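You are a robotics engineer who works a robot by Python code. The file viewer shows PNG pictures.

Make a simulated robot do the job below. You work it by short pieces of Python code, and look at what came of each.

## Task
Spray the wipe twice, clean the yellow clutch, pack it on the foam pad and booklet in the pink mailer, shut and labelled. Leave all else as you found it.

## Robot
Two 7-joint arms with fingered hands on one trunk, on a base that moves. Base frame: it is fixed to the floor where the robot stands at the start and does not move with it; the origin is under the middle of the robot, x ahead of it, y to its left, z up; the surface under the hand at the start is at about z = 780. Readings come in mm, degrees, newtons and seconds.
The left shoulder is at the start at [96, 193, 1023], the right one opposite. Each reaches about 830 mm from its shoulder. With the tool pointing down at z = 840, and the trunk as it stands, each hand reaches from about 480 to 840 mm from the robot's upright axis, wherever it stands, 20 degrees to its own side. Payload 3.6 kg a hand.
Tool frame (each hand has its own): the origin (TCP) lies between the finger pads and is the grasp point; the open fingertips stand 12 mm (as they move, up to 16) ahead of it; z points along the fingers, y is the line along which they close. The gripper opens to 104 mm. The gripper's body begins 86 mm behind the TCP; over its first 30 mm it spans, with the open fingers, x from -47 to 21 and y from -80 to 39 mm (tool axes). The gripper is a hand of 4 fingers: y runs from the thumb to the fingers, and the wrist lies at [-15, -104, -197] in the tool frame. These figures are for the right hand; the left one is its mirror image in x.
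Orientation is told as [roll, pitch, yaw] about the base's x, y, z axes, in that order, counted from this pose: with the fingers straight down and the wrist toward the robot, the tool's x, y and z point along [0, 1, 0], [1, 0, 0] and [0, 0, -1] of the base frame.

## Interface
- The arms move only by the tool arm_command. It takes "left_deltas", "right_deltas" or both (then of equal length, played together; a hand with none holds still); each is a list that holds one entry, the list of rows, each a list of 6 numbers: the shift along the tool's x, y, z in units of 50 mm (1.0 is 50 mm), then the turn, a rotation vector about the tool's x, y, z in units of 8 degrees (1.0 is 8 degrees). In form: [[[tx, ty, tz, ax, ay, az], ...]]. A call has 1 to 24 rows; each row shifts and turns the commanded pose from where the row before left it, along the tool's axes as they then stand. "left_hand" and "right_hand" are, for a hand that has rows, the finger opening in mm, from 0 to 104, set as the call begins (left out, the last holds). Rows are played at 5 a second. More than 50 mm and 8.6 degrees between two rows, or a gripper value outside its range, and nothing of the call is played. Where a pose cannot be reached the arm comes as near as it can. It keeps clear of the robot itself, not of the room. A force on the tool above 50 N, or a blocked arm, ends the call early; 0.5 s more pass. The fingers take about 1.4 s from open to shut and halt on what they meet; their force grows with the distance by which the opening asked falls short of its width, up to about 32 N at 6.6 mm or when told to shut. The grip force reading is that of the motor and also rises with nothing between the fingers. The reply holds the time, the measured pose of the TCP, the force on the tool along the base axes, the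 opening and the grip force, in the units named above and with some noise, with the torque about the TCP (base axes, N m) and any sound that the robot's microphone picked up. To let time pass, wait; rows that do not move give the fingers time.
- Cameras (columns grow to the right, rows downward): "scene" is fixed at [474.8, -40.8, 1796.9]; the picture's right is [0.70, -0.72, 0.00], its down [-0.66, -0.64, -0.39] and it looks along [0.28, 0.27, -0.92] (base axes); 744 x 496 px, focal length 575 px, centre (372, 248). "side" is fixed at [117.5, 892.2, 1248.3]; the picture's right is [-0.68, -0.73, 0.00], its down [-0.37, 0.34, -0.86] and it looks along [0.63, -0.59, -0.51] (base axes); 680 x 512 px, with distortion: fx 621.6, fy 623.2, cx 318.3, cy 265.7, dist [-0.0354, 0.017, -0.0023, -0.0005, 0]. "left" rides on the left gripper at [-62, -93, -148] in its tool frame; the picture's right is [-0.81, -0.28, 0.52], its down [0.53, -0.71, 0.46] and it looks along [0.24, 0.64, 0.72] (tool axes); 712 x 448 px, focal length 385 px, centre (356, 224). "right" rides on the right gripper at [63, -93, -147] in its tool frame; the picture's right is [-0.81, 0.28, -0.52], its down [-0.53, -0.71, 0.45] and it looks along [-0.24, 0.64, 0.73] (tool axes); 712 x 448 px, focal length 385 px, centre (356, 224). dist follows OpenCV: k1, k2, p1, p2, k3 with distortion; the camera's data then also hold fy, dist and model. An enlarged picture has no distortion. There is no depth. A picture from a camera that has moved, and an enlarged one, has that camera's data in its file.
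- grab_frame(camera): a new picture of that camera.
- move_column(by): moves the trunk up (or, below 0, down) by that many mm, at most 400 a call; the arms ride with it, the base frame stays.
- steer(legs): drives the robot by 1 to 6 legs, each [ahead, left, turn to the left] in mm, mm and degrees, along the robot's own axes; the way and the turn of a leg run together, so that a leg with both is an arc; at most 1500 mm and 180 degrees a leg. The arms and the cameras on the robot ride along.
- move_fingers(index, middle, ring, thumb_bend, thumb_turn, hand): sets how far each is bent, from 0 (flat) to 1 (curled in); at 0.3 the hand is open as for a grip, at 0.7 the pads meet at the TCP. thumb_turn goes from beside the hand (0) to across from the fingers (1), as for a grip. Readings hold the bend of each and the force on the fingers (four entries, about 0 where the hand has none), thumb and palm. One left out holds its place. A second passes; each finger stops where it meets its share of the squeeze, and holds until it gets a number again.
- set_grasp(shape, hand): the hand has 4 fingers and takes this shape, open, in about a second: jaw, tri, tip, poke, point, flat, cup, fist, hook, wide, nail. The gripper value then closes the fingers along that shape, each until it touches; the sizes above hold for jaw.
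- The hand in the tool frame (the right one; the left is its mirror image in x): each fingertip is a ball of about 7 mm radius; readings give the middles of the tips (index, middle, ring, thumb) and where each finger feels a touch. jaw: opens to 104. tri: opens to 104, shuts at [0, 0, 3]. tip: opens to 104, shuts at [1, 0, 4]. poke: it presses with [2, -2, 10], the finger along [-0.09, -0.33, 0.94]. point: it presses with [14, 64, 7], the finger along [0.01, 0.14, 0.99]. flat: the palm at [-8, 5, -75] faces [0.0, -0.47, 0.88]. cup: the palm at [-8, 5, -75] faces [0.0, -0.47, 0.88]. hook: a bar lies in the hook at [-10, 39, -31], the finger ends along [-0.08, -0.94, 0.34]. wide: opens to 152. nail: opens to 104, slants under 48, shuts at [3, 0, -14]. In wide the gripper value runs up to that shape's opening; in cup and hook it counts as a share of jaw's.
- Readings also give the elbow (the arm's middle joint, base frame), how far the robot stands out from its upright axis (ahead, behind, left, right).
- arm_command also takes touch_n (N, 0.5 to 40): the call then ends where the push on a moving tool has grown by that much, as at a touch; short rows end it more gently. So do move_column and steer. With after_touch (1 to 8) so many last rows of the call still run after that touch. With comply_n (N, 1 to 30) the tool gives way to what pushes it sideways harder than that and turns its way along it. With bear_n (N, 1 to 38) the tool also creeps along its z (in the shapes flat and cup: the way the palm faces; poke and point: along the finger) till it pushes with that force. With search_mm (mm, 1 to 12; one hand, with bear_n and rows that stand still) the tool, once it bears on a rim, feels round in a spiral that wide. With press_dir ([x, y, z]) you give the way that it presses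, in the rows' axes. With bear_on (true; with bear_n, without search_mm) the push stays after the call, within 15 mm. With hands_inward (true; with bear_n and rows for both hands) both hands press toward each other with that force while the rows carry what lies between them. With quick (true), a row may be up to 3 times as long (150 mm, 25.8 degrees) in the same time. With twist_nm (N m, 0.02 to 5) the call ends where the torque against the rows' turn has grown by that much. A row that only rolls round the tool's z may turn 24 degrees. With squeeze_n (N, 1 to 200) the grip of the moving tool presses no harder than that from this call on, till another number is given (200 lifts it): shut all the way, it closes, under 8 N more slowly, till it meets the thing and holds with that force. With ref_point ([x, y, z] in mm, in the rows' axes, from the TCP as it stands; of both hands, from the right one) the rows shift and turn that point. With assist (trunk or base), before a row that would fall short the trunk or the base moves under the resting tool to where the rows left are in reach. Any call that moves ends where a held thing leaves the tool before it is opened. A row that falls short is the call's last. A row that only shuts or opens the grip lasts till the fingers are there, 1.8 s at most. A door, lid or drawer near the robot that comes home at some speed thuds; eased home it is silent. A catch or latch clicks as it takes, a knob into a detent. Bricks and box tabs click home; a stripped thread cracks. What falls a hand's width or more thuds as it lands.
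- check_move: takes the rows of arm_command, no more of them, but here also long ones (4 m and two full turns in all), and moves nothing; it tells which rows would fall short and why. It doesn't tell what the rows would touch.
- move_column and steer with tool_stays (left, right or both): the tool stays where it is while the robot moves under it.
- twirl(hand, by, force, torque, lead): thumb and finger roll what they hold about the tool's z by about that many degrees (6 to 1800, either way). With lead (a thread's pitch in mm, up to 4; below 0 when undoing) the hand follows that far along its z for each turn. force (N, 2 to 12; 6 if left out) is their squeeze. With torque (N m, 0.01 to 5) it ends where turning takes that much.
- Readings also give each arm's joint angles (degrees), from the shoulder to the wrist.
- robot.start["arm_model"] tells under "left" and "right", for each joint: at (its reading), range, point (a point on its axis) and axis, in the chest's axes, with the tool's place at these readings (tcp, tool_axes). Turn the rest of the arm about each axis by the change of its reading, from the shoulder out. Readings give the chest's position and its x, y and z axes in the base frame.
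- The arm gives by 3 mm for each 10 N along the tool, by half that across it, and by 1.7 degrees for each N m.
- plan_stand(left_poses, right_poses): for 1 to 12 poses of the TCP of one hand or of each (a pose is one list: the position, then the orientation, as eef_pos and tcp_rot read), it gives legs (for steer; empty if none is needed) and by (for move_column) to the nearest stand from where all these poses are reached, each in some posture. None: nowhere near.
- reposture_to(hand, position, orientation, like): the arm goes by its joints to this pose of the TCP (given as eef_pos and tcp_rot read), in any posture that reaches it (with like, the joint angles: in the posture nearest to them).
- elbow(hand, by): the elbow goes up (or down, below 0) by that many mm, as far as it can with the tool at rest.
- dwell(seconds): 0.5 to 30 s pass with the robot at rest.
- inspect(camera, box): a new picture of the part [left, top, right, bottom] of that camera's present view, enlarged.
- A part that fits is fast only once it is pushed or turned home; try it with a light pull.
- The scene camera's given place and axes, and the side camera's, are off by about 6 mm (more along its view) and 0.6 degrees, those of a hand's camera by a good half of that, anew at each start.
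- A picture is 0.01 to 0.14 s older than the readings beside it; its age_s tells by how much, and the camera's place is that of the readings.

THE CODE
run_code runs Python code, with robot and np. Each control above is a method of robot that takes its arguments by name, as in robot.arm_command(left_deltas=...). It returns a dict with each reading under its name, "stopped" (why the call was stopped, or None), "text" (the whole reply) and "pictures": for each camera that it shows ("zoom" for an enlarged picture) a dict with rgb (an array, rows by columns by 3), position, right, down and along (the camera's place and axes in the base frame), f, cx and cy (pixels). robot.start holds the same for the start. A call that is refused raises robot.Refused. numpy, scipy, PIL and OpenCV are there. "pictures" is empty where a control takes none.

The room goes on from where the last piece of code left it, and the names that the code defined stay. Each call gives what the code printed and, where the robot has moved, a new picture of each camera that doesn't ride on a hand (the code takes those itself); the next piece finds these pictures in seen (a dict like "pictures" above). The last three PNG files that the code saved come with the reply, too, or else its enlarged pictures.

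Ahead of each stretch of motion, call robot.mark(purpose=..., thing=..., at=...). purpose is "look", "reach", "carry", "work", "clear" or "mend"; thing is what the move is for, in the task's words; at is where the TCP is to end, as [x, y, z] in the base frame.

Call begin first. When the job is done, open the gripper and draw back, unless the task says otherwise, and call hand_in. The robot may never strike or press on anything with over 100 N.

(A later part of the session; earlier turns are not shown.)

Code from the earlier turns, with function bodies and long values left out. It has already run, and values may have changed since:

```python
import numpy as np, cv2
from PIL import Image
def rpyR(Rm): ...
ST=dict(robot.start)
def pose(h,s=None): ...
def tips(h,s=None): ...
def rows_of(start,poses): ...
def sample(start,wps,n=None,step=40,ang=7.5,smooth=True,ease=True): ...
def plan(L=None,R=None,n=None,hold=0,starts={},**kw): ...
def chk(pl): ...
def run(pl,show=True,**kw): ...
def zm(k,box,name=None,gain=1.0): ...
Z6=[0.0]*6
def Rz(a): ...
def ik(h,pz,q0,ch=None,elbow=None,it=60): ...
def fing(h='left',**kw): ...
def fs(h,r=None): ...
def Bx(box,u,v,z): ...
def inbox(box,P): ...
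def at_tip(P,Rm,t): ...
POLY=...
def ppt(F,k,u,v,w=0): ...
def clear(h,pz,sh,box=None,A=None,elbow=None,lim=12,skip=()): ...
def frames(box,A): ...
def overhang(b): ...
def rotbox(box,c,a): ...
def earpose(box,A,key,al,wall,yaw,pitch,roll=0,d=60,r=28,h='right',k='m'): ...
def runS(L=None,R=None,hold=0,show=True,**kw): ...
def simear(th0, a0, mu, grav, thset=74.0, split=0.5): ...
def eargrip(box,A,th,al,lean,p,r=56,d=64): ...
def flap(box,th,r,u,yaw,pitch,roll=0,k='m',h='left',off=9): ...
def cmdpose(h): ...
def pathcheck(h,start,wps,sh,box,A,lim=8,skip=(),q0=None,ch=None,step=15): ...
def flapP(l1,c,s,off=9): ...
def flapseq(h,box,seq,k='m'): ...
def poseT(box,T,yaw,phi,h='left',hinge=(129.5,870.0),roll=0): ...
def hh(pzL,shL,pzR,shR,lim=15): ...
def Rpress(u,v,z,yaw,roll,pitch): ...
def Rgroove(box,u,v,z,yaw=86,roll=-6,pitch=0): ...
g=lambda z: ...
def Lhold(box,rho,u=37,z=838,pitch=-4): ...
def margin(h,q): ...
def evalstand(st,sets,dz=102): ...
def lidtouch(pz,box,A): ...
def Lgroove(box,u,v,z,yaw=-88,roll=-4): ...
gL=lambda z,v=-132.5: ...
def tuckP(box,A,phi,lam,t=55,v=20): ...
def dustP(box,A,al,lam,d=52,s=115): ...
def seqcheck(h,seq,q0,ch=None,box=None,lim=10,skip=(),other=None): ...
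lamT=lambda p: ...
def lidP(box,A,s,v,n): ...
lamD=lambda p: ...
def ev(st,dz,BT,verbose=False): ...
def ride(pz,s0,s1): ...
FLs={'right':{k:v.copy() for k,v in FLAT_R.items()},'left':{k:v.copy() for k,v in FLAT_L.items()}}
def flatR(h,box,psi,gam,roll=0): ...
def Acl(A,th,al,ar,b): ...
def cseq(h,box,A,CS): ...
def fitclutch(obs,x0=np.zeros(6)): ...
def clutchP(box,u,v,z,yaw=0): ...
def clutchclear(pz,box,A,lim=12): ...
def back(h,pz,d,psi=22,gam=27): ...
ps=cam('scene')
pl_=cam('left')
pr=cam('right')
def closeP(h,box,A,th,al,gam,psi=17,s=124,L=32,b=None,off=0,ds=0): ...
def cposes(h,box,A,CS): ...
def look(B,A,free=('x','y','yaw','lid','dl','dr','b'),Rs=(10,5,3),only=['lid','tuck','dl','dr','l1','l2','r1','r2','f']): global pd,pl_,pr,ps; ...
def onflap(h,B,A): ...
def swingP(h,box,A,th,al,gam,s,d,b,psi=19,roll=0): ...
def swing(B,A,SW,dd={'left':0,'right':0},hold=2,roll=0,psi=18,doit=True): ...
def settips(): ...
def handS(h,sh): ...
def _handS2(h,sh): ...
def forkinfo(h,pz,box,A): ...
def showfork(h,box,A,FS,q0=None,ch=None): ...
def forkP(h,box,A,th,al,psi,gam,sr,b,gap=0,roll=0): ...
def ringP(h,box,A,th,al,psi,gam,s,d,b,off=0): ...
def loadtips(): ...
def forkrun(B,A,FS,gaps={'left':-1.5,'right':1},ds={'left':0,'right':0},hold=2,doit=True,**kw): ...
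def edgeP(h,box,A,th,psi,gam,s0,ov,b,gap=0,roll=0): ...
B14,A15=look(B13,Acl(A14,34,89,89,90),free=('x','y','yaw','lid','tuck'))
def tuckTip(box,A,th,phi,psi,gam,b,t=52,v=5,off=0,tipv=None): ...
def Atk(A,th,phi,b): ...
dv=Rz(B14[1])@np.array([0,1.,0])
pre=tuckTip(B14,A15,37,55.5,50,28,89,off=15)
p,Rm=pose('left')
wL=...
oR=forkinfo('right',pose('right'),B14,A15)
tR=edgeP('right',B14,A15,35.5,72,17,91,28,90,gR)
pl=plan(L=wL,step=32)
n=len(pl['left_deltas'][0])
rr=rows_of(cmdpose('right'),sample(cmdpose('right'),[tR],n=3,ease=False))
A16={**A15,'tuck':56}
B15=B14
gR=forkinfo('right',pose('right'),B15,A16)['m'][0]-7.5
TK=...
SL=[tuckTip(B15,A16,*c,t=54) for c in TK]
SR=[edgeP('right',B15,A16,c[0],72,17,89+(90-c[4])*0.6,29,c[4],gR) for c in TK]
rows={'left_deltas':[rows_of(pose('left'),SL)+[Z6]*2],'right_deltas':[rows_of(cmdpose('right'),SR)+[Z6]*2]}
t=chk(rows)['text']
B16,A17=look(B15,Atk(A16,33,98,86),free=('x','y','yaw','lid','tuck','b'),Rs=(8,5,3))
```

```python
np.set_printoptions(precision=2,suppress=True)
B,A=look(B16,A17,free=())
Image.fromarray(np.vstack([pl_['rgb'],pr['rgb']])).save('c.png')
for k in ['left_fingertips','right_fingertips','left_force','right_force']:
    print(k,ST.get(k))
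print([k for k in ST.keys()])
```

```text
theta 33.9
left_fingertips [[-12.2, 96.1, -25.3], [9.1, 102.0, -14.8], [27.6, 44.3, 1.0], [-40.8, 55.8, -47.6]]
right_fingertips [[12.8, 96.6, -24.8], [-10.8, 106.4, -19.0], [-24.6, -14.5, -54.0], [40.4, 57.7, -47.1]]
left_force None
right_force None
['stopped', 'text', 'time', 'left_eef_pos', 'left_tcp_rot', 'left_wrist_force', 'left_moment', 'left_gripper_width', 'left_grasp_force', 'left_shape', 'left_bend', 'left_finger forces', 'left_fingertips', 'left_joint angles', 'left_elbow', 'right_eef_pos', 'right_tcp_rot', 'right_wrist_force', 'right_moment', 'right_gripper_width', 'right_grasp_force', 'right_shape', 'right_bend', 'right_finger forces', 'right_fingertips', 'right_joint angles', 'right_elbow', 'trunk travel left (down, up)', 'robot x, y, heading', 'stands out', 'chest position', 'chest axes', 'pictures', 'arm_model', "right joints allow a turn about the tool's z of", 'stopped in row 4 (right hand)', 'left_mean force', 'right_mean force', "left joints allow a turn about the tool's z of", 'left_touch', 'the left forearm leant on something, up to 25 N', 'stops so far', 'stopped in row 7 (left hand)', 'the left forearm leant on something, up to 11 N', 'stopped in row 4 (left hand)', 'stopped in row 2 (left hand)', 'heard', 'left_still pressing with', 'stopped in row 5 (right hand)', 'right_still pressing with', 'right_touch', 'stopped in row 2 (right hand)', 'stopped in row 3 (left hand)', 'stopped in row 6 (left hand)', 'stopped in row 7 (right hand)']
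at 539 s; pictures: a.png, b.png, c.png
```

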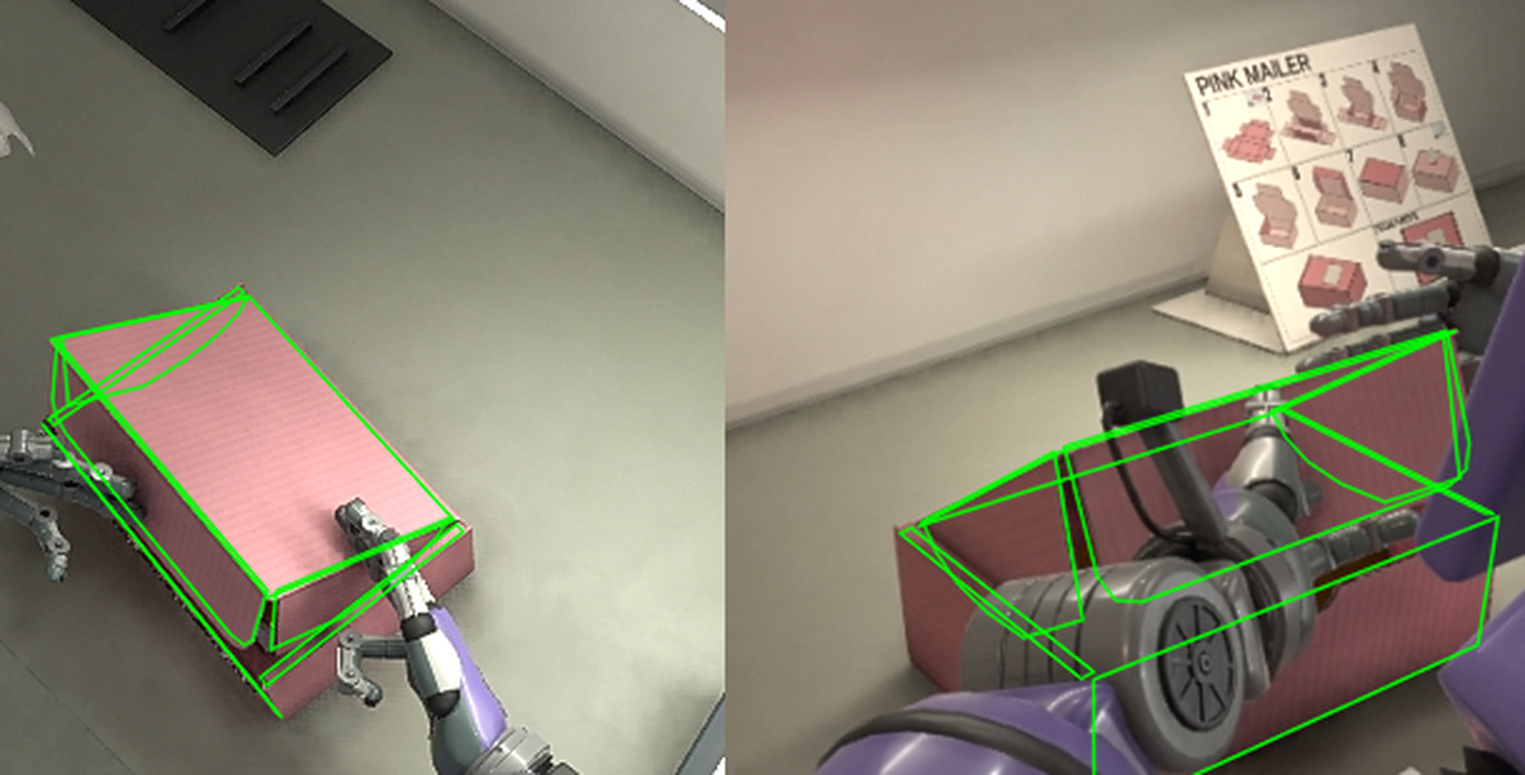

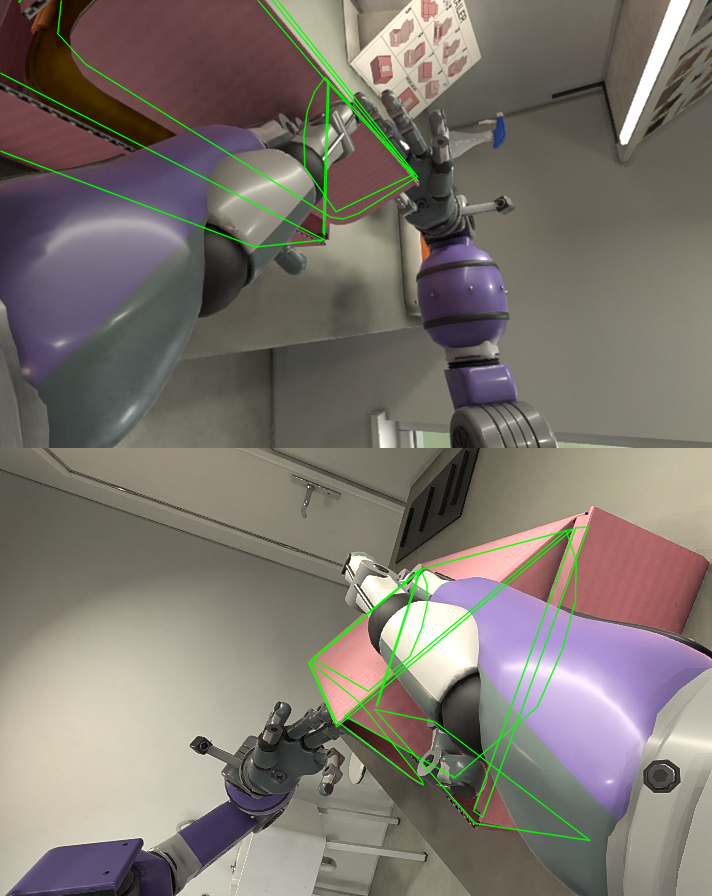

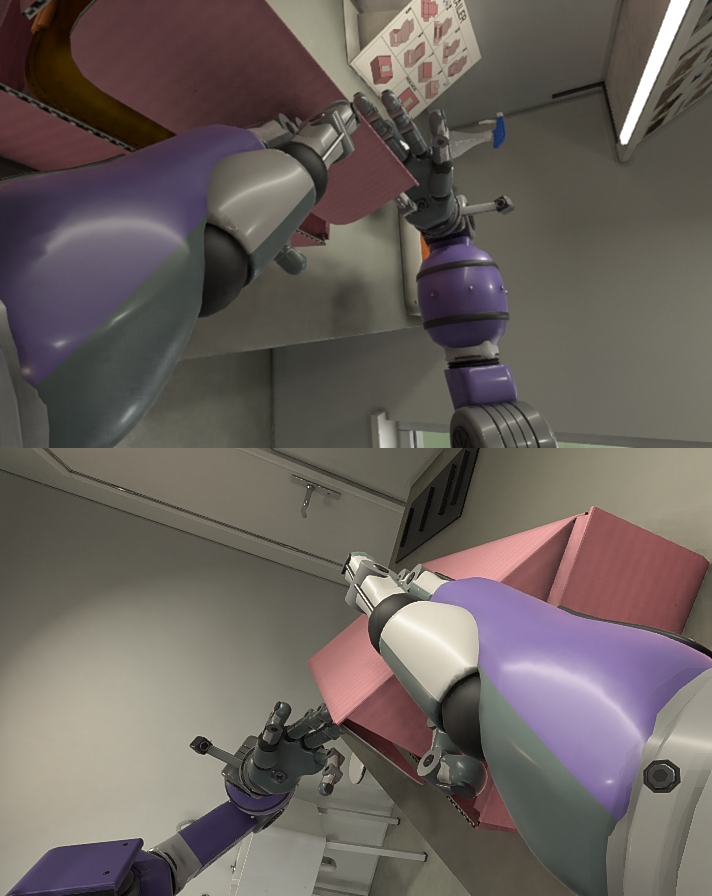

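```python
for b in (90.5,88):
  for th,phi in [(34,98),(34,101),(30,104),(27,104),(25,102),(25,106),(22,104),(20,100),(16,98),(12,95),(6,92)]:
    F=frames(B16,Atk(A17,th,phi,b))
    t=inbox(B16,ppt(F,'tuck',423,0,-3)); ti=inbox(B16,ppt(F,'tuck',423,0,0)); c=inbox(B16,ppt(F,'tuck',346+54,0,-10))
    print(b,th,phi,'tip outer',t.round(1),'inner',ti.round(1),'finger centre',c.round(1))
F=frames(B16,A17)
print(POLY['f'],POLY['tuck'])
print('wall',inbox(B16,ppt(F,'f',*POLY['f'][1],0)),inbox(B16,ppt(F,'f',*POLY['f'][2],0)))
P,R=pose('left'); print('m tip',inbox(B16,P+R@np.array(ST['left_fingertips'][1])),'i',inbox(B16,P+R@np.array(ST['left_fingertips'][0])),'r',inbox(B16,P+R@np.array(ST['left_fingertips'][2])),'t',inbox(B16,P+R@np.array(ST['left_fingertips'][3])))
print(ST['left_wrist_force'],ST['right_wrist_force'],ST['left_finger forces'],ST['right_finger forces'])
z=zm('right',[290,230,510,400],'z1.png',1.5)
z=zm('left',[250,140,430,260],'z2.png',1.5)
```

```text
90.5 34 98 tip outer [-91.1   0.  893.2] inner [-88.4   0.  891.9] finger centre [-87.3  -0.  917. ]
90.5 34 101 tip outer [-87.4  -0.  891.5] inner [-84.7  -0.  890.3] finger centre [-84.9   0.  915.4]
90.5 30 104 tip outer [-85.1  -0.  877.9] inner [-82.2   0.  877.1] finger centre [-85.5  -0.  901.9]
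90.5 27 104 tip outer [-85.5   0.  868.8] inner [-82.6   0.  868.1] finger centre [-87.2   0.  892.8]
90.5 25 102 tip outer [-88.2  -0.  863.3] inner [-85.3  -0.  862.7] finger centre [-89.9  -0.  887.3]
90.5 25 106 tip outer [-82.9  -0.  862.2] inner [-80.   -0.  861.7] finger centre [-86.3   0.  886. ]
90.5 22 104 tip outer [-85.3  -0.  853.6] inner [-82.3  -0.  853.2] finger centre [-89.   -0.  877.4]
90.5 20 100 tip outer [-90.1   0.  848.4] inner [-87.1   0.  847.9] finger centre [-93.    0.  872.3]
90.5 16 98 tip outer [-91.2   0.  836.4] inner [-88.2   0.  836. ] finger centre [-94.9   0.  860.2]
90.5 12 95 tip outer [-92.8   0.  824.4] inner [-89.8   0.  824.1] finger centre [-96.9   0.  848.1]
90.5 6 92 tip outer [-91.6   0.  806. ] inner [-88.6   0.  805.8] finger centre [-97.    0.  829.4]
88 34 98 tip outer [-87.5   0.  893.2] inner [-84.8   0.  891.9] finger centre [-83.7  -0.  916.9]
88 34 101 tip outer [-83.8  -0.  891.5] inner [-81.1  -0.  890.3] finger centre [-81.3   0.  915.4]
88 30 104 tip outer [-81.5   0.  877.8] inner [-78.6   0.  877. ] finger centre [-81.8  -0.  901.9]
88 27 104 tip outer [-81.9   0.  868.8] inner [-79.    0.  868.1] finger centre [-83.6   0.  892.7]
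88 25 102 tip outer [-84.6   0.  863.3] inner [-81.7   0.  862.6] finger centre [-86.2   0.  887.3]
88 25 106 tip outer [-79.3   0.  862.2] inner [-76.4   0.  861.7] finger centre [-82.6   0.  886. ]
88 22 104 tip outer [-81.6   0.  853.6] inner [-78.7  -0.  853.2] finger centre [-85.4   0.  877.3]
88 20 100 tip outer [-86.5   0.  848.4] inner [-83.5   0.  847.9] finger centre [-89.4  -0.  872.3]
88 16 98 tip outer [-87.6   0.  836.4] inner [-84.6   0.  836. ] finger centre [-91.3  -0.  860.1]
88 12 95 tip outer [-89.2   0.  824.4] inner [-86.2  -0.  824. ] finger centre [-93.3   0.  848.1]
88 6 92 tip outer [-88.    0.  805.9] inner [-85.    0.  805.7] finger centre [-93.4   0.  829.4]
[(-89, -130), (-89, 130), (-172, 130), (-172, -130)] [(346, -117), (346, 117), (405, 117), (418, 111), (423, 98), (423, -98), (418, -111), (405, -117)]
wall [-87.5  130.   781.58] [-91.77 130.   864.47]
m tip [-84.77  -1.16 915.27] i [-79.16  10.23 936.18] r [-146.73   -5.01  923.5 ] t [-98.91  40.06 976.92]
[-3.4, 0.7, 2.3] [-0.1, -0.2, 0.3] [0.0, 3.6, 0.0, 0.1, 0.1, 0.0] [0.1, 0.2, 0.1, 0.0, 0.0, 0.0]
at 539 s; pictures: z1.png, z2.png
```

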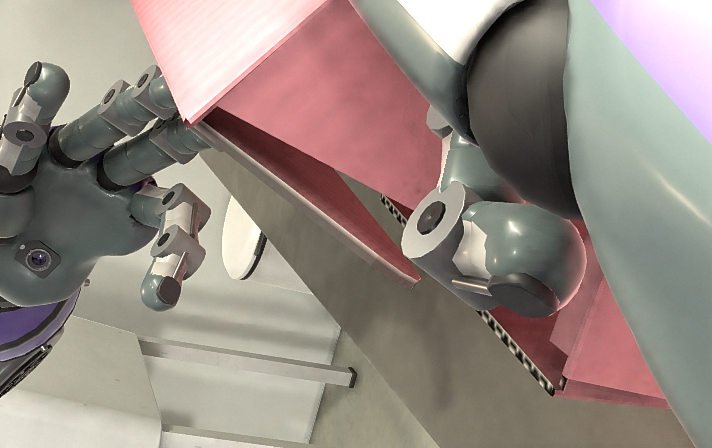

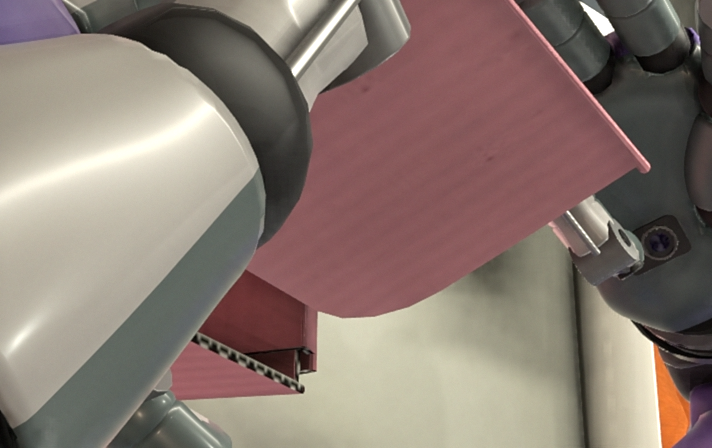

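```python
print(forkinfo('right',pose('right'),B16,A17), FLs['right'], FLs['left'])
cl,cr=cmdpose('left'),cmdpose('right'); print(cl[0],pose('left')[0],cr[0],pose('right')[0])
for th,gam,s0 in [(33,17,92),(28,15,93),(22,12,94),(12,8,96),(6,5,98),(1,3,100)]:
    A_=Atk(A17,th,100,90.5)
    p=edgeP('right',B16,A17,th,72,gam,s0,29,90.5,-1.5)
    q,e,a,pts=ik('right',p,np.array(ST['right_joint angles'],float),None,it=30)
    print(th,p[0].round(1),rpyR(p[1]).round(0),q.round(0),round(e,1),clear('right',p,'K',B16,A_,pts[3],lim=10))
```

```text
{'m': (np.float64(8.07524703173376), np.float64(27.16040739948963), np.float64(88.656187552669)), 'i': (np.float64(27.457666351110763), np.float64(18.330544218761943), np.float64(98.41148954106035)), 'r': (np.float64(81.58839484971294), np.float64(23.579332878499457), np.float64(141.4210636281415))} {'i': array([ 12.8,  96.6, -24.8]), 'm': array([ -8.9, 107.9, -20.5]), 'r': array([-24.6, -14.5, -54. ]), 't': array([ 40.4,  57.7, -47.1])} {'i': array([-12.2,  96.1, -25.3]), 'm': array([ 10.1, 105.5, -20. ]), 'r': array([27.6, 44.3,  1. ]), 't': array([-40.8,  55.8, -47.6])}
[483.13 419.85 966.31] [482.7 419.8 966.7] [580.87 249.45 956.44] [580.9 249.5 956.5]
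33 [576.6 252.7 955.5] [102.  12.  40.] [ 76.  40. -39.  56. 145. -94.  12.] 0.0 ['lid:m -2', 'dr:m -1']
28 [569.9 253.4 946.6] [101.  11.  40.] [ 75.  40. -38.  57. 144. -94.  10.] 0.0 ['lid:m -2', 'dr:m -1']
22 [562.7 254.2 934.1] [98.  9. 39.] [ 73.  40. -38.  58. 144. -93.   6.] 0.0 ['lid:m -2', 'dr:m -1']
12 [553.  255.2 913.4] [96.  6. 39.] [ 71.  40. -38.  58. 143. -94.  -0.] 0.0 ['lid:m -2', 'dr:m -1']
6 [547.7 255.7 899.3] [93.  4. 39.] [ 70.  40. -37.  57. 142. -94.  -4.] 0.0 ['lid:m -2', 'dr:m -1', 'r1:m 9', 'r2:m 5', 'r3:m 7']
1 [544.  256.1 887.8] [92.  2. 39.] [ 69.  39. -37.  56. 141. -94.  -8.] 0.0 ['lid:m -2', 'dr:m -1', 'r1:m 0', 'r2:m -3', 'r3:m -2']
at 539 s; pictures: none, as the robot has not moved
```

```python
robot.mark(purpose='work',thing='lid and tuck flap of the pink mailer',at=[485,420,945])
du=Rz(B16[1])[:,0]; dv=Rz(B16[1])[:,1]
cl=cmdpose('left'); cr=cmdpose('right')
def lsh(u,z): return (cl[0]+du*(u+84.8)+np.array([0,0,z-915.3]),cl[1])
Lw=[lsh(-83,905),lsh(-82.3,895.5)]
Rw=[edgeP('right',B16,A17,31,72,16,91,29,90,-1.5),edgeP('right',B16,A17,28,72,15,93,29,90,-1.5)]
pl=plan(Lw,Rw,n=5,hold=2,starts={'left':cl,'right':cr})
print(robot.check_move(**pl)['text'][:80])
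run(pl)
B18,A18=look(B16,Atk(A17,28,104,90.5),free=('x','y','yaw','lid','b','tuck'))
print(B18,A18['b'],A18['lid'],A18['tuck'])
P,R=pose('left'); print('m tip',inbox(B18,P+R@np.array(ST['left_fingertips'][1])))
z=zm('right',[290,230,510,400],'z1.png',1.5)
```

```text
every row is in reach
left fingertips at the last pose, as now bent (base frame)
t 540.5 stopped None base [91.0, 470.3, -5.1] chest [149.0, 463.8, 1136.5]
  left [485.5, 420.4, 946.7] [-95.2, 24.5, -18.0] F [-2.2, 0.0, 1.7] w 38.8 g 1.1 ff [0.9, 2.3, 0.1, 0.1, 0.0, 0.0] q [48.1, 52.3, -42.5, 130.0, 78.4, -21.9, 84.1] el [285.3, 882.6, 935.1]
  right [571.4, 254.0, 946.3] [100.3, 10.5, 39.3] F [1.6, -0.4, 0.5] w 38.6 g 1.1 ff [0.1, 1.8, 0.0, 0.0, 0.0, 0.0] q [74.4, 39.9, -38.1, 57.1, 144.0, -93.4, 9.4] el [322.4, 70.6, 962.0]
  extra {'left_mean force': [-3.31, 0.04, 1.32], 'left_touch': [[-15.4, 104.2, -23.2], [6.3, 109.9, -14.5], None, None], 'right_mean force': [1.33, -0.26, 1.0], 'right_touch': [None, [-16.0, 83.8, -36.0], None, None], "left joints allow a turn about the tool's z of": [10.0, -160.0], "right joints allow a turn about the tool's z of": [70.0, -50.0], 'stops so far': 1}
{'x': 659.9, 'y': 398.8, 'yaw': -7.1, 'lid': 60.5, 'b': 90.6, 'tuck': 104.1} n 251 med 1.23 {'dr': 15, 'r2': 3, 'r1': 25, 'dl': 26, 'lid': 86, 'f': 39, 'tuck': 31, 'l1': 19, 'l2': 7}
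theta 28.9
(array([659.86, 398.81]), np.float64(-7.106448124849379)) 90.6327033266676 60.47150467795221 104.10287411421365
m tip [-86.23  -2.49 893.75]
at 541 s; pictures: scene, side, a.png, b.png, z1.png
```

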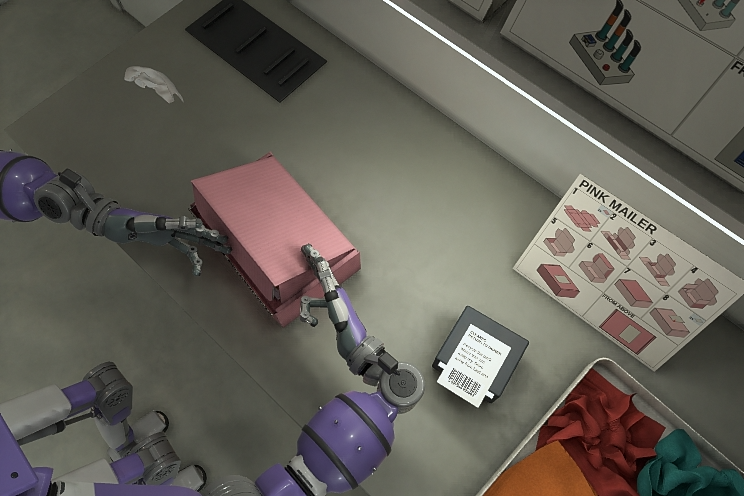

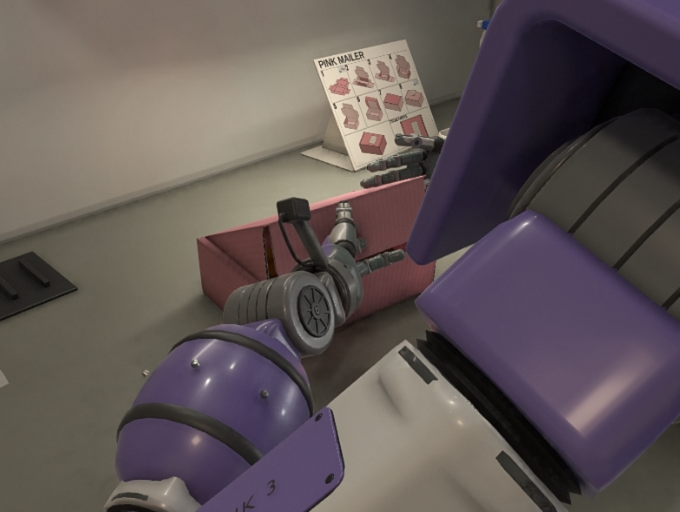

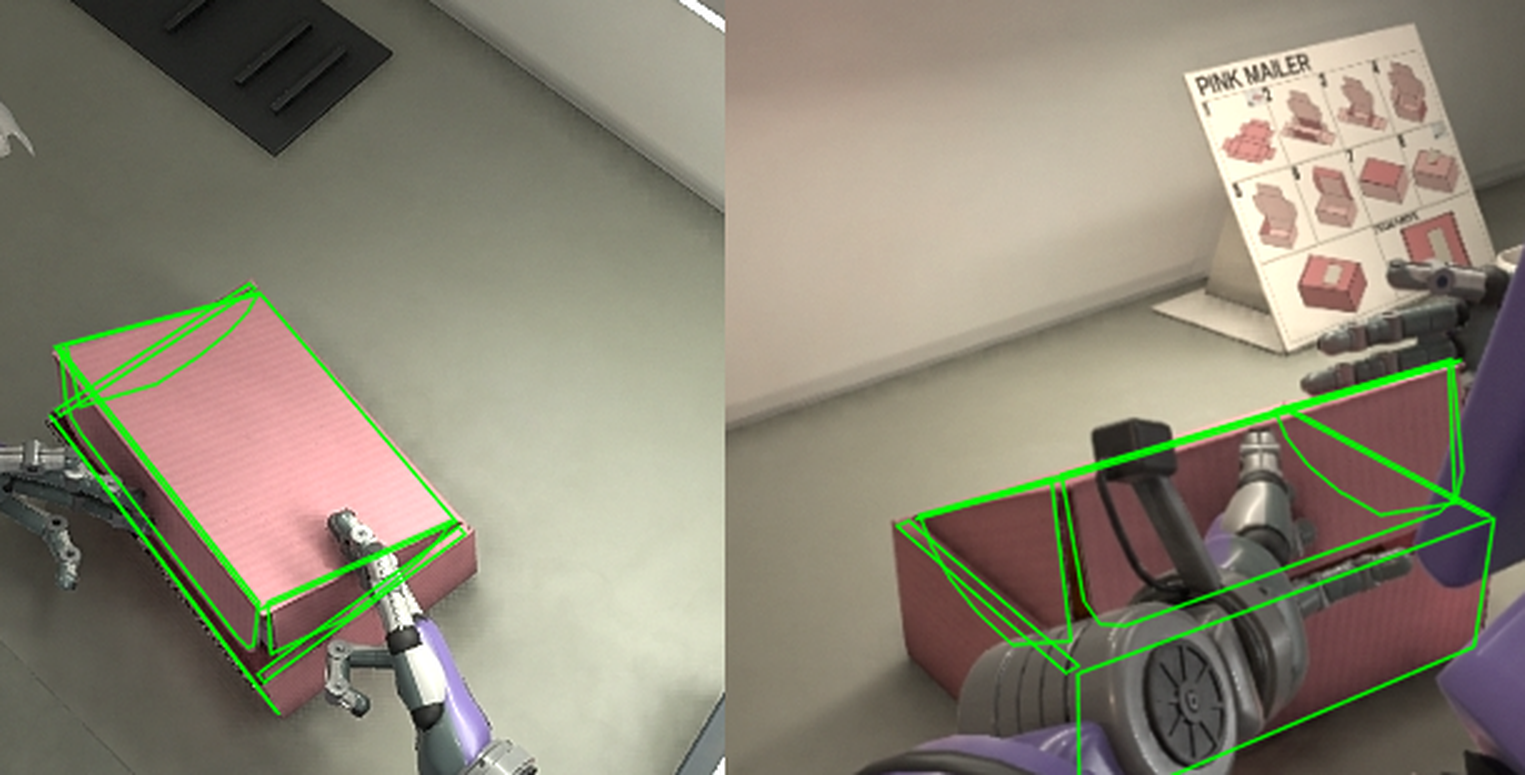

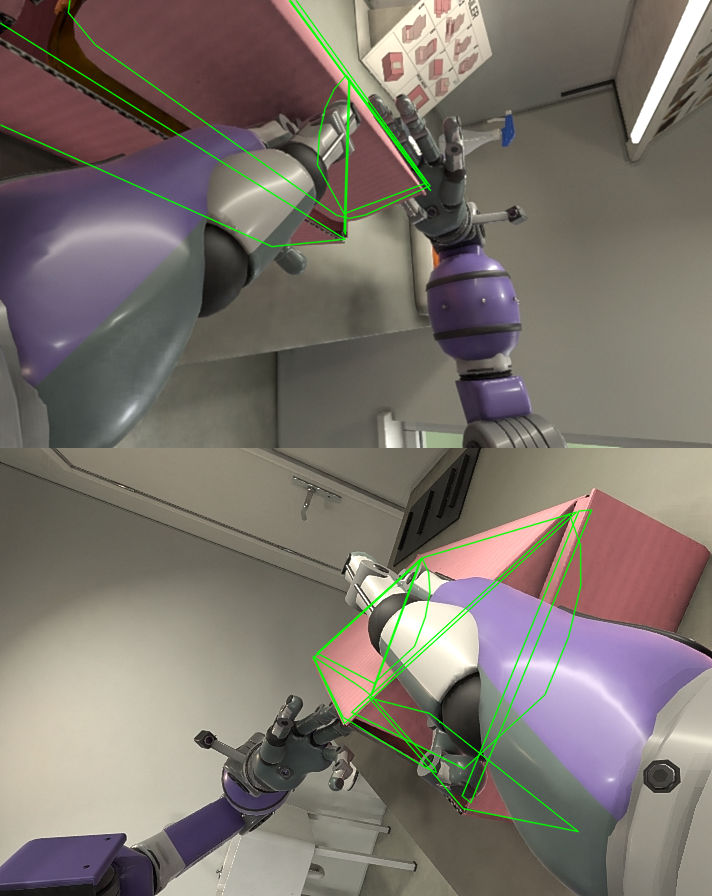

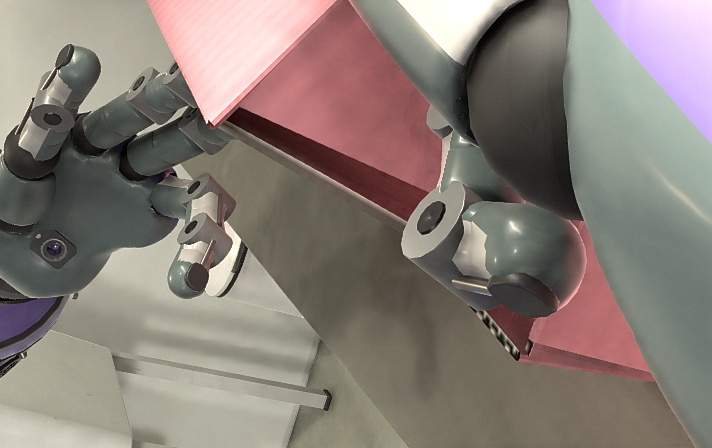

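```python
z=zm('scene',[180,190,310,340],'z1.png',1.6)
z2=zm('left',[0,0,240,160],'z2.png',1.6)
z3=zm('side',[190,170,450,340],'z3.png',1.6)
print(inbox(B18,ps['position']))
```

```text
[-131.99 -455.95 1796.86]
at 541 s; pictures: z1.png, z2.png, z3.png
```

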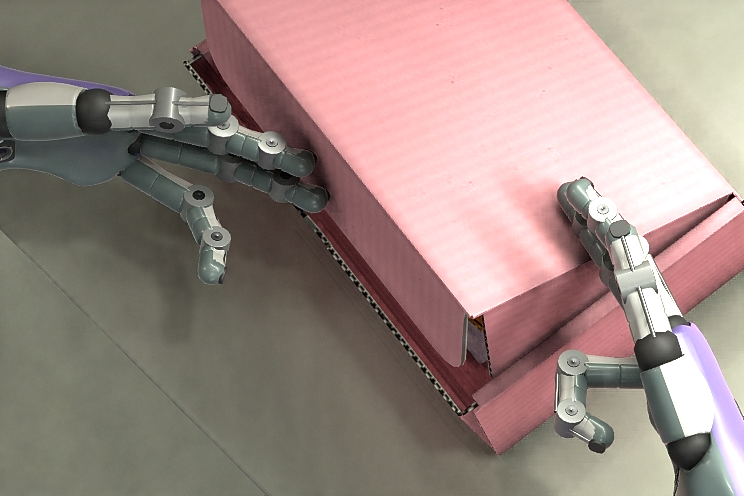

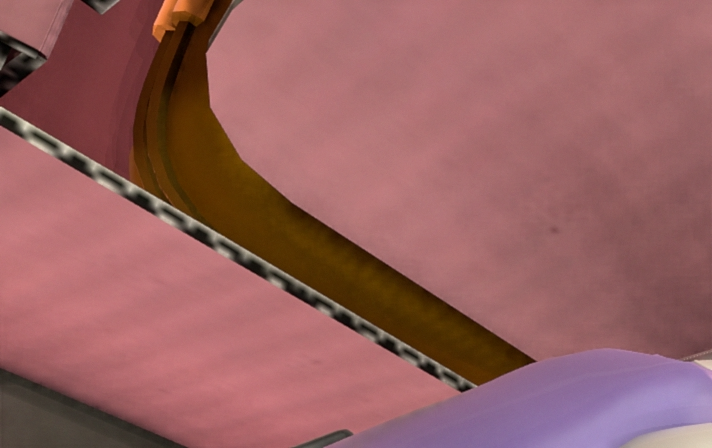

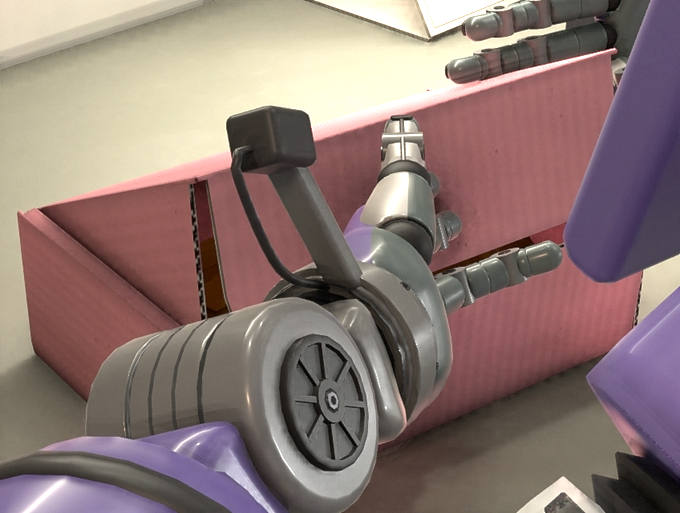

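```python
cl=cmdpose('left'); cr=cmdpose('right')
print(forkinfo('right',cr,B18,A18))
d=edgeP('right',B16,A17,22,72,12,93,29,90,-1.5)
Lw=[(cl[0]+np.array([0,0,-17.]),cl[1])]
pl=plan(Lw,[d],n=4,hold=2,starts={'left':cl,'right':cr})
print(robot.check_move(**pl)['text'][:40])
run(pl)
B19,A19=look(B18,Atk(A18,22.5,105,90.5),free=('x','y','yaw','lid','b'))
print(B19,A19['b'],A19['lid'])
P,R=pose('left'); print('m tip',inbox(B19,P+R@np.array(ST['left_fingertips'][1])))
z=zm('scene',[180,190,310,340],'z1.png',1.6)
z3=zm('side',[190,170,450,340],'z3.png',1.6)
```

```text
{'m': (np.float64(4.883582912006333), np.float64(29.61954315499581), np.float64(91.9462510551648)), 'i': (np.float64(24.668011041142936), np.float64(20.445397244859322), np.float64(100.60653744527713)), 'r': (np.float64(80.02239754578996), np.float64(22.98539389963122), np.float64(144.59252682985328))}
every row is in reach
left fingertips at
t 541.8 stopped None base [91.0, 470.3, -5.1] chest [148.9, 463.9, 1136.1]
  left [484.9, 420.0, 928.4] [-95.0, 24.6, -17.8] F [-3.1, 2.1, 1.2] w 38.8 g 1.5 ff [0.8, 2.6, 0.0, 0.0, 0.1, 0.1] q [47.2, 51.8, -44.0, 127.8, 81.1, -20.3, 79.0] el [281.4, 878.8, 933.3]
  right [563.5, 254.0, 934.1] [98.2, 8.2, 39.2] F [1.1, -1.4, 0.9] w 38.6 g 0.7 ff [0.0, 1.3, 0.1, 0.0, 0.0, 0.0] q [74.0, 40.5, -39.9, 56.9, 145.0, -93.4, 4.6] el [318.6, 68.3, 955.2]
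  extra {'left_mean force': [-3.01, 0.89, 1.19], 'left_touch': [[-15.4, 102.9, -22.8], [7.0, 110.9, -15.3], None, None], 'right_mean force': [1.41, 0.11, 1.68], 'right_touch': [None, [-16.8, 85.1, -35.2], None, None], "left joints allow a turn about the tool's z of": [0.0, -160.0], "right joints allow a turn about the tool's z of": [80.0, -50.0], 'stops so far': 1}
{'x': 662.0, 'y': 397.7, 'yaw': -8.6, 'lid': 68.1, 'b': 88.4} n 254 med 0.97 {'dr': 21, 'r2': 4, 'r1': 27, 'dl': 14, 'lid': 92, 'f': 41, 'tuck': 30, 'l1': 19, 'l2': 6}
theta 23.5
(array([661.96, 397.67]), np.float64(-8.559167222198683)) 88.40048316527546 68.13958450576204
m tip [-88.12  -2.77 874.14]
at 542 s; pictures: scene, side, b.png, z1.png, z3.png
```

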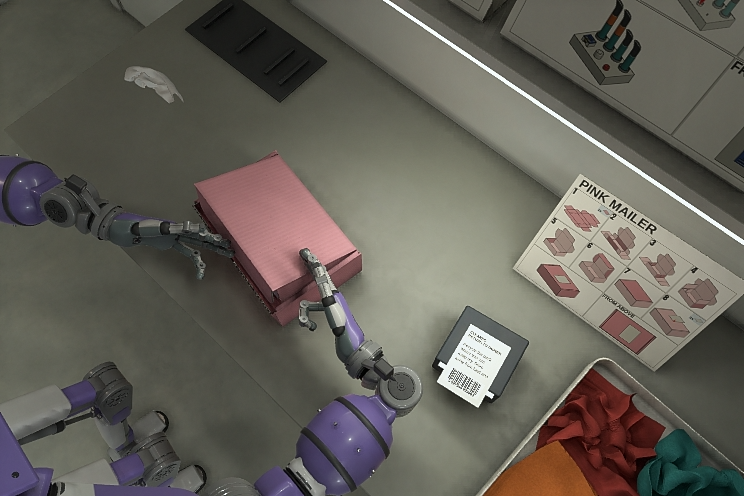

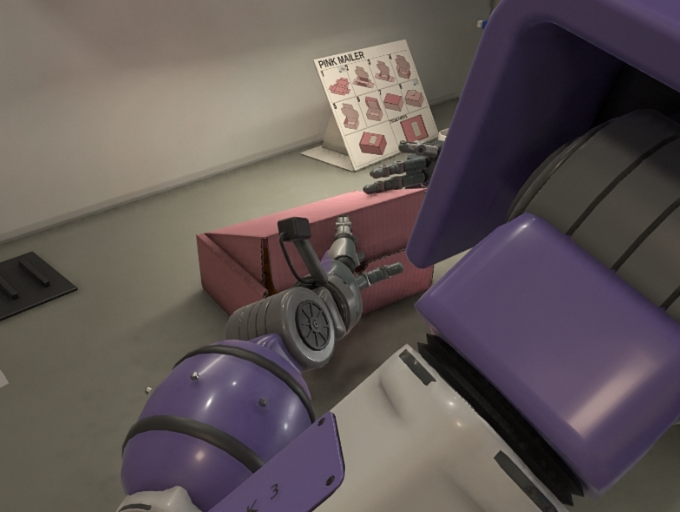

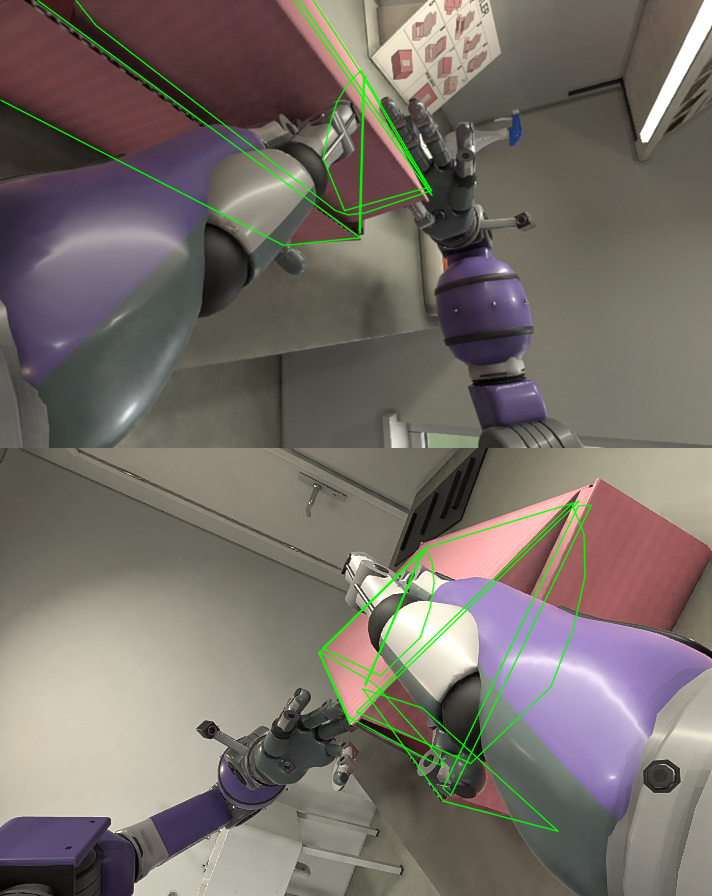

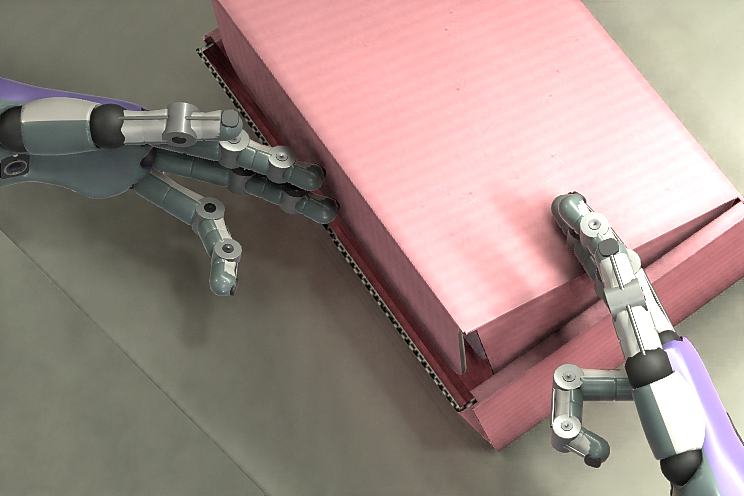

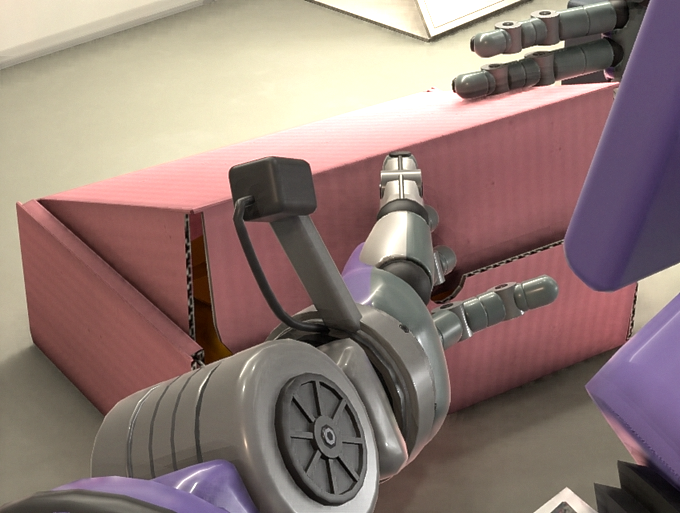

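```python
cl=cmdpose('left'); cr=cmdpose('right')
print(forkinfo('right',cr,B19,A19))
du=Rz(B19[1])[:,0]; dv=Rz(B19[1])[:,1]
def bp(B,u,v,z): return np.r_[B[0],0]+Rz(B[1])@np.array([u,v,z],float)
mt=FLs['left']['m']
def lt(B,u,v,z,R=None): return at_tip(bp(B,u,v,z),cl[1] if R is None else R,mt)
print('unloaded tip now',inbox(B19,cl[0]+cl[1]@mt))
Rw=[edgeP('right',B19,A19,th,69,g,92,29,89,-2.5) for th,g in [(20,11),(17,10),(14,9),(11,8),(8.5,7),(7,6)]]
u0,v0,z0=inbox(B19,cl[0]+cl[1]@mt)
Lw=[lt(B19,u0-2,v0,z0),lt(B19,u0-8,v0,z0+1),lt(B19,u0-20,v0,z0+6),lt(B19,u0-25,v0,z0+22),lt(B19,u0-14,v0,z0+36),lt(B19,-72,v0,z0+36)]
for l,r,th in zip(Lw,Rw,[20,17,14,11,8.5,7]):
    A_=Atk(A19,th,90+th*0.55,89)
    print(th,clear('left',l,'K',B19,A_,lim=6),clear('right',r,'K',B19,A_,lim=6),hh if False else '')
plA={'left_deltas':[rows_of(cl,Lw)+[[0.]*6]],'right_deltas':[rows_of(cr,Rw)+[[0.]*6]]}
print(robot.check_move(**plA)['text'][:40]); print(np.array(plA['right_deltas'][0]).round(2))
```

```text
{'m': (np.float64(3.005365786388568), np.float64(29.66154263807661), np.float64(95.8151750144662)), 'i': (np.float64(23.13783689327095), np.float64(20.13838577769063), np.float64(103.58475073712566)), 'r': (np.float64(81.45856026511765), np.float64(22.08237050300687), np.float64(147.34184497079485))}
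unloaded tip now [-85.03  -0.48 873.59]
20 ['f:m 3', 'tuck:i -1', 'tuck:m -3'] ['lid:m -3', 'dr:m -2'] 
17 ['f:m 3', 'tuck:i 4', 'tuck:m 3'] ['lid:m -3', 'dr:m -2'] 
14 [] ['lid:m -3', 'dr:m -2'] 
11 [] ['lid:m -3', 'dr:m -2'] 
8.5 [] ['lid:m -3', 'dr:m -2'] 
7 [] ['lid:m -3', 'dr:m -2', 'r2:m 5'] 
every row is in reach
left fingertips at
[[-0.12  0.1   0.14 -0.78 -0.01 -0.12]
 [-0.13 -0.02  0.02 -0.   -0.08 -0.09]
 [-0.13 -0.01  0.01 -0.   -0.08 -0.09]
 [-0.13 -0.01  0.01  0.   -0.08 -0.09]
 [-0.11 -0.01  0.01 -0.   -0.08 -0.09]
 [-0.08 -0.01  0.    0.   -0.08 -0.09]
 [ 0.    0.    0.    0.    0.    0.  ]]
at 542 s; pictures: scene, side
```

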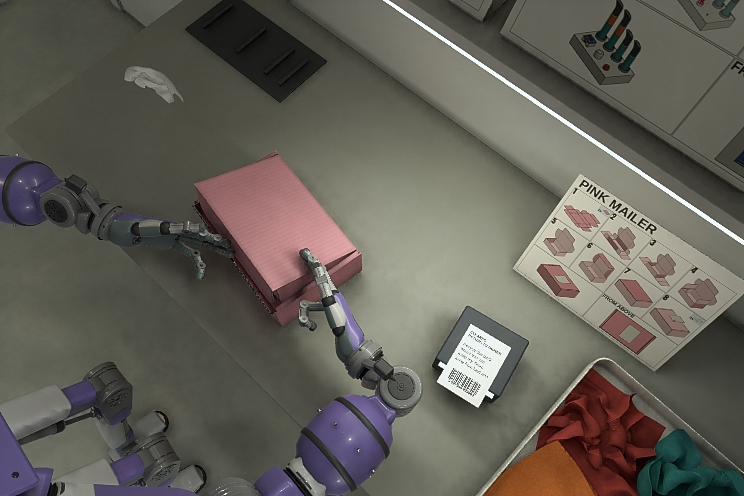

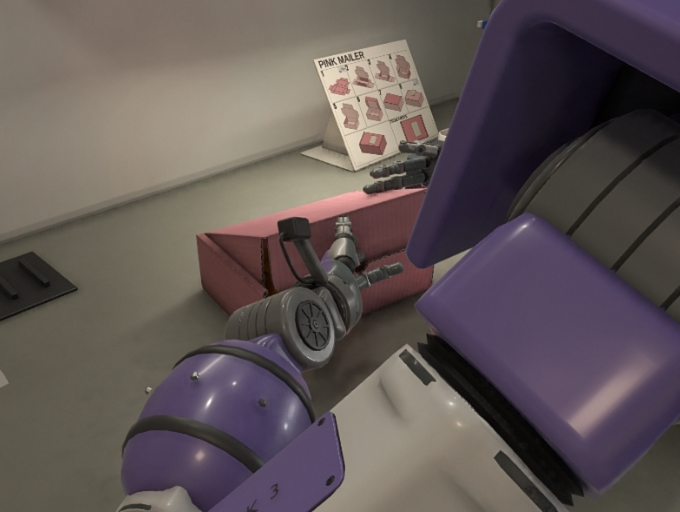

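```python
robot.mark(purpose='work',thing='lid of the pink mailer',at=[550,256,898])
Rw=[edgeP('right',B19,A19,th,75.3,g,95,29,89,-4.5) for th,g in [(20,11),(17,10),(14,9),(11.5,8),(9.5,7),(8.5,6.5)]]
plA={'left_deltas':[rows_of(cl,Lw)+[[0.]*6]],'right_deltas':[rows_of(cr,Rw)+[[0.]*6]]}
t=robot.check_move(**plA)['text']; print(t[:22]); print(np.array(plA['right_deltas'][0]).round(2)[:2])
assert t.startswith('every')
run(plA)
B20,A20=look(B19,Atk(A19,9,95,90),free=('x','y','yaw','lid','b'),only=['lid','l1','l2','r1','r2','f'])
print(B20,A20['b'],A20['lid'])
z=zm('scene',[180,140,380,340],'z1.png',1.4)
z3=zm('side',[190,170,450,340],'z3.png',1.6)
```

```text
every row is in reach

[[-0.15 -0.03  0.01  0.01 -0.02 -0.12]
 [-0.13 -0.01  0.02 -0.   -0.09 -0.08]]
t 543.4 stopped None base [91.0, 470.4, -5.1] chest [149.4, 463.8, 1136.1]
  left [498.9, 418.6, 966.6] [-95.1, 24.5, -18.2] F [-0.8, 0.1, -0.3] w 39.0 g 0.1 ff [0.0, 0.0, 0.0, 0.0, 0.0, 0.1] q [51.0, 50.7, -40.4, 129.5, 78.6, -25.6, 86.9] el [297.2, 874.1, 932.9]
  right [553.6, 254.3, 902.6] [94.4, 3.8, 38.5] F [1.5, 0.7, 4.0] w 38.6 g 2.5 ff [0.0, 4.0, 0.0, 0.1, 0.0, 0.1] q [71.1, 39.3, -38.8, 55.2, 142.9, -94.3, -4.3] el [313.5, 74.0, 949.6]
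  extra {'right_touch': [None, [-14.5, 84.5, -37.1], None, None], "left joints allow a turn about the tool's z of": [10.0, -150.0], "right joints allow a turn about the tool's z of": [90.0, -40.0], 'stops so far': 1}
{'x': 667.4, 'y': 396.8, 'yaw': -9.3, 'lid': 78.7, 'b': 91.7} n 191 med 0.81 {'r2': 7, 'r1': 28, 'lid': 82, 'f': 38, 'l1': 23, 'l2': 13}
theta 9.6
(array([667.42, 396.8 ]), np.float64(-9.324371392909207)) 91.74176501467929 78.69848656338226
at 543 s; pictures: scene, side, b.png, z1.png, z3.png
```

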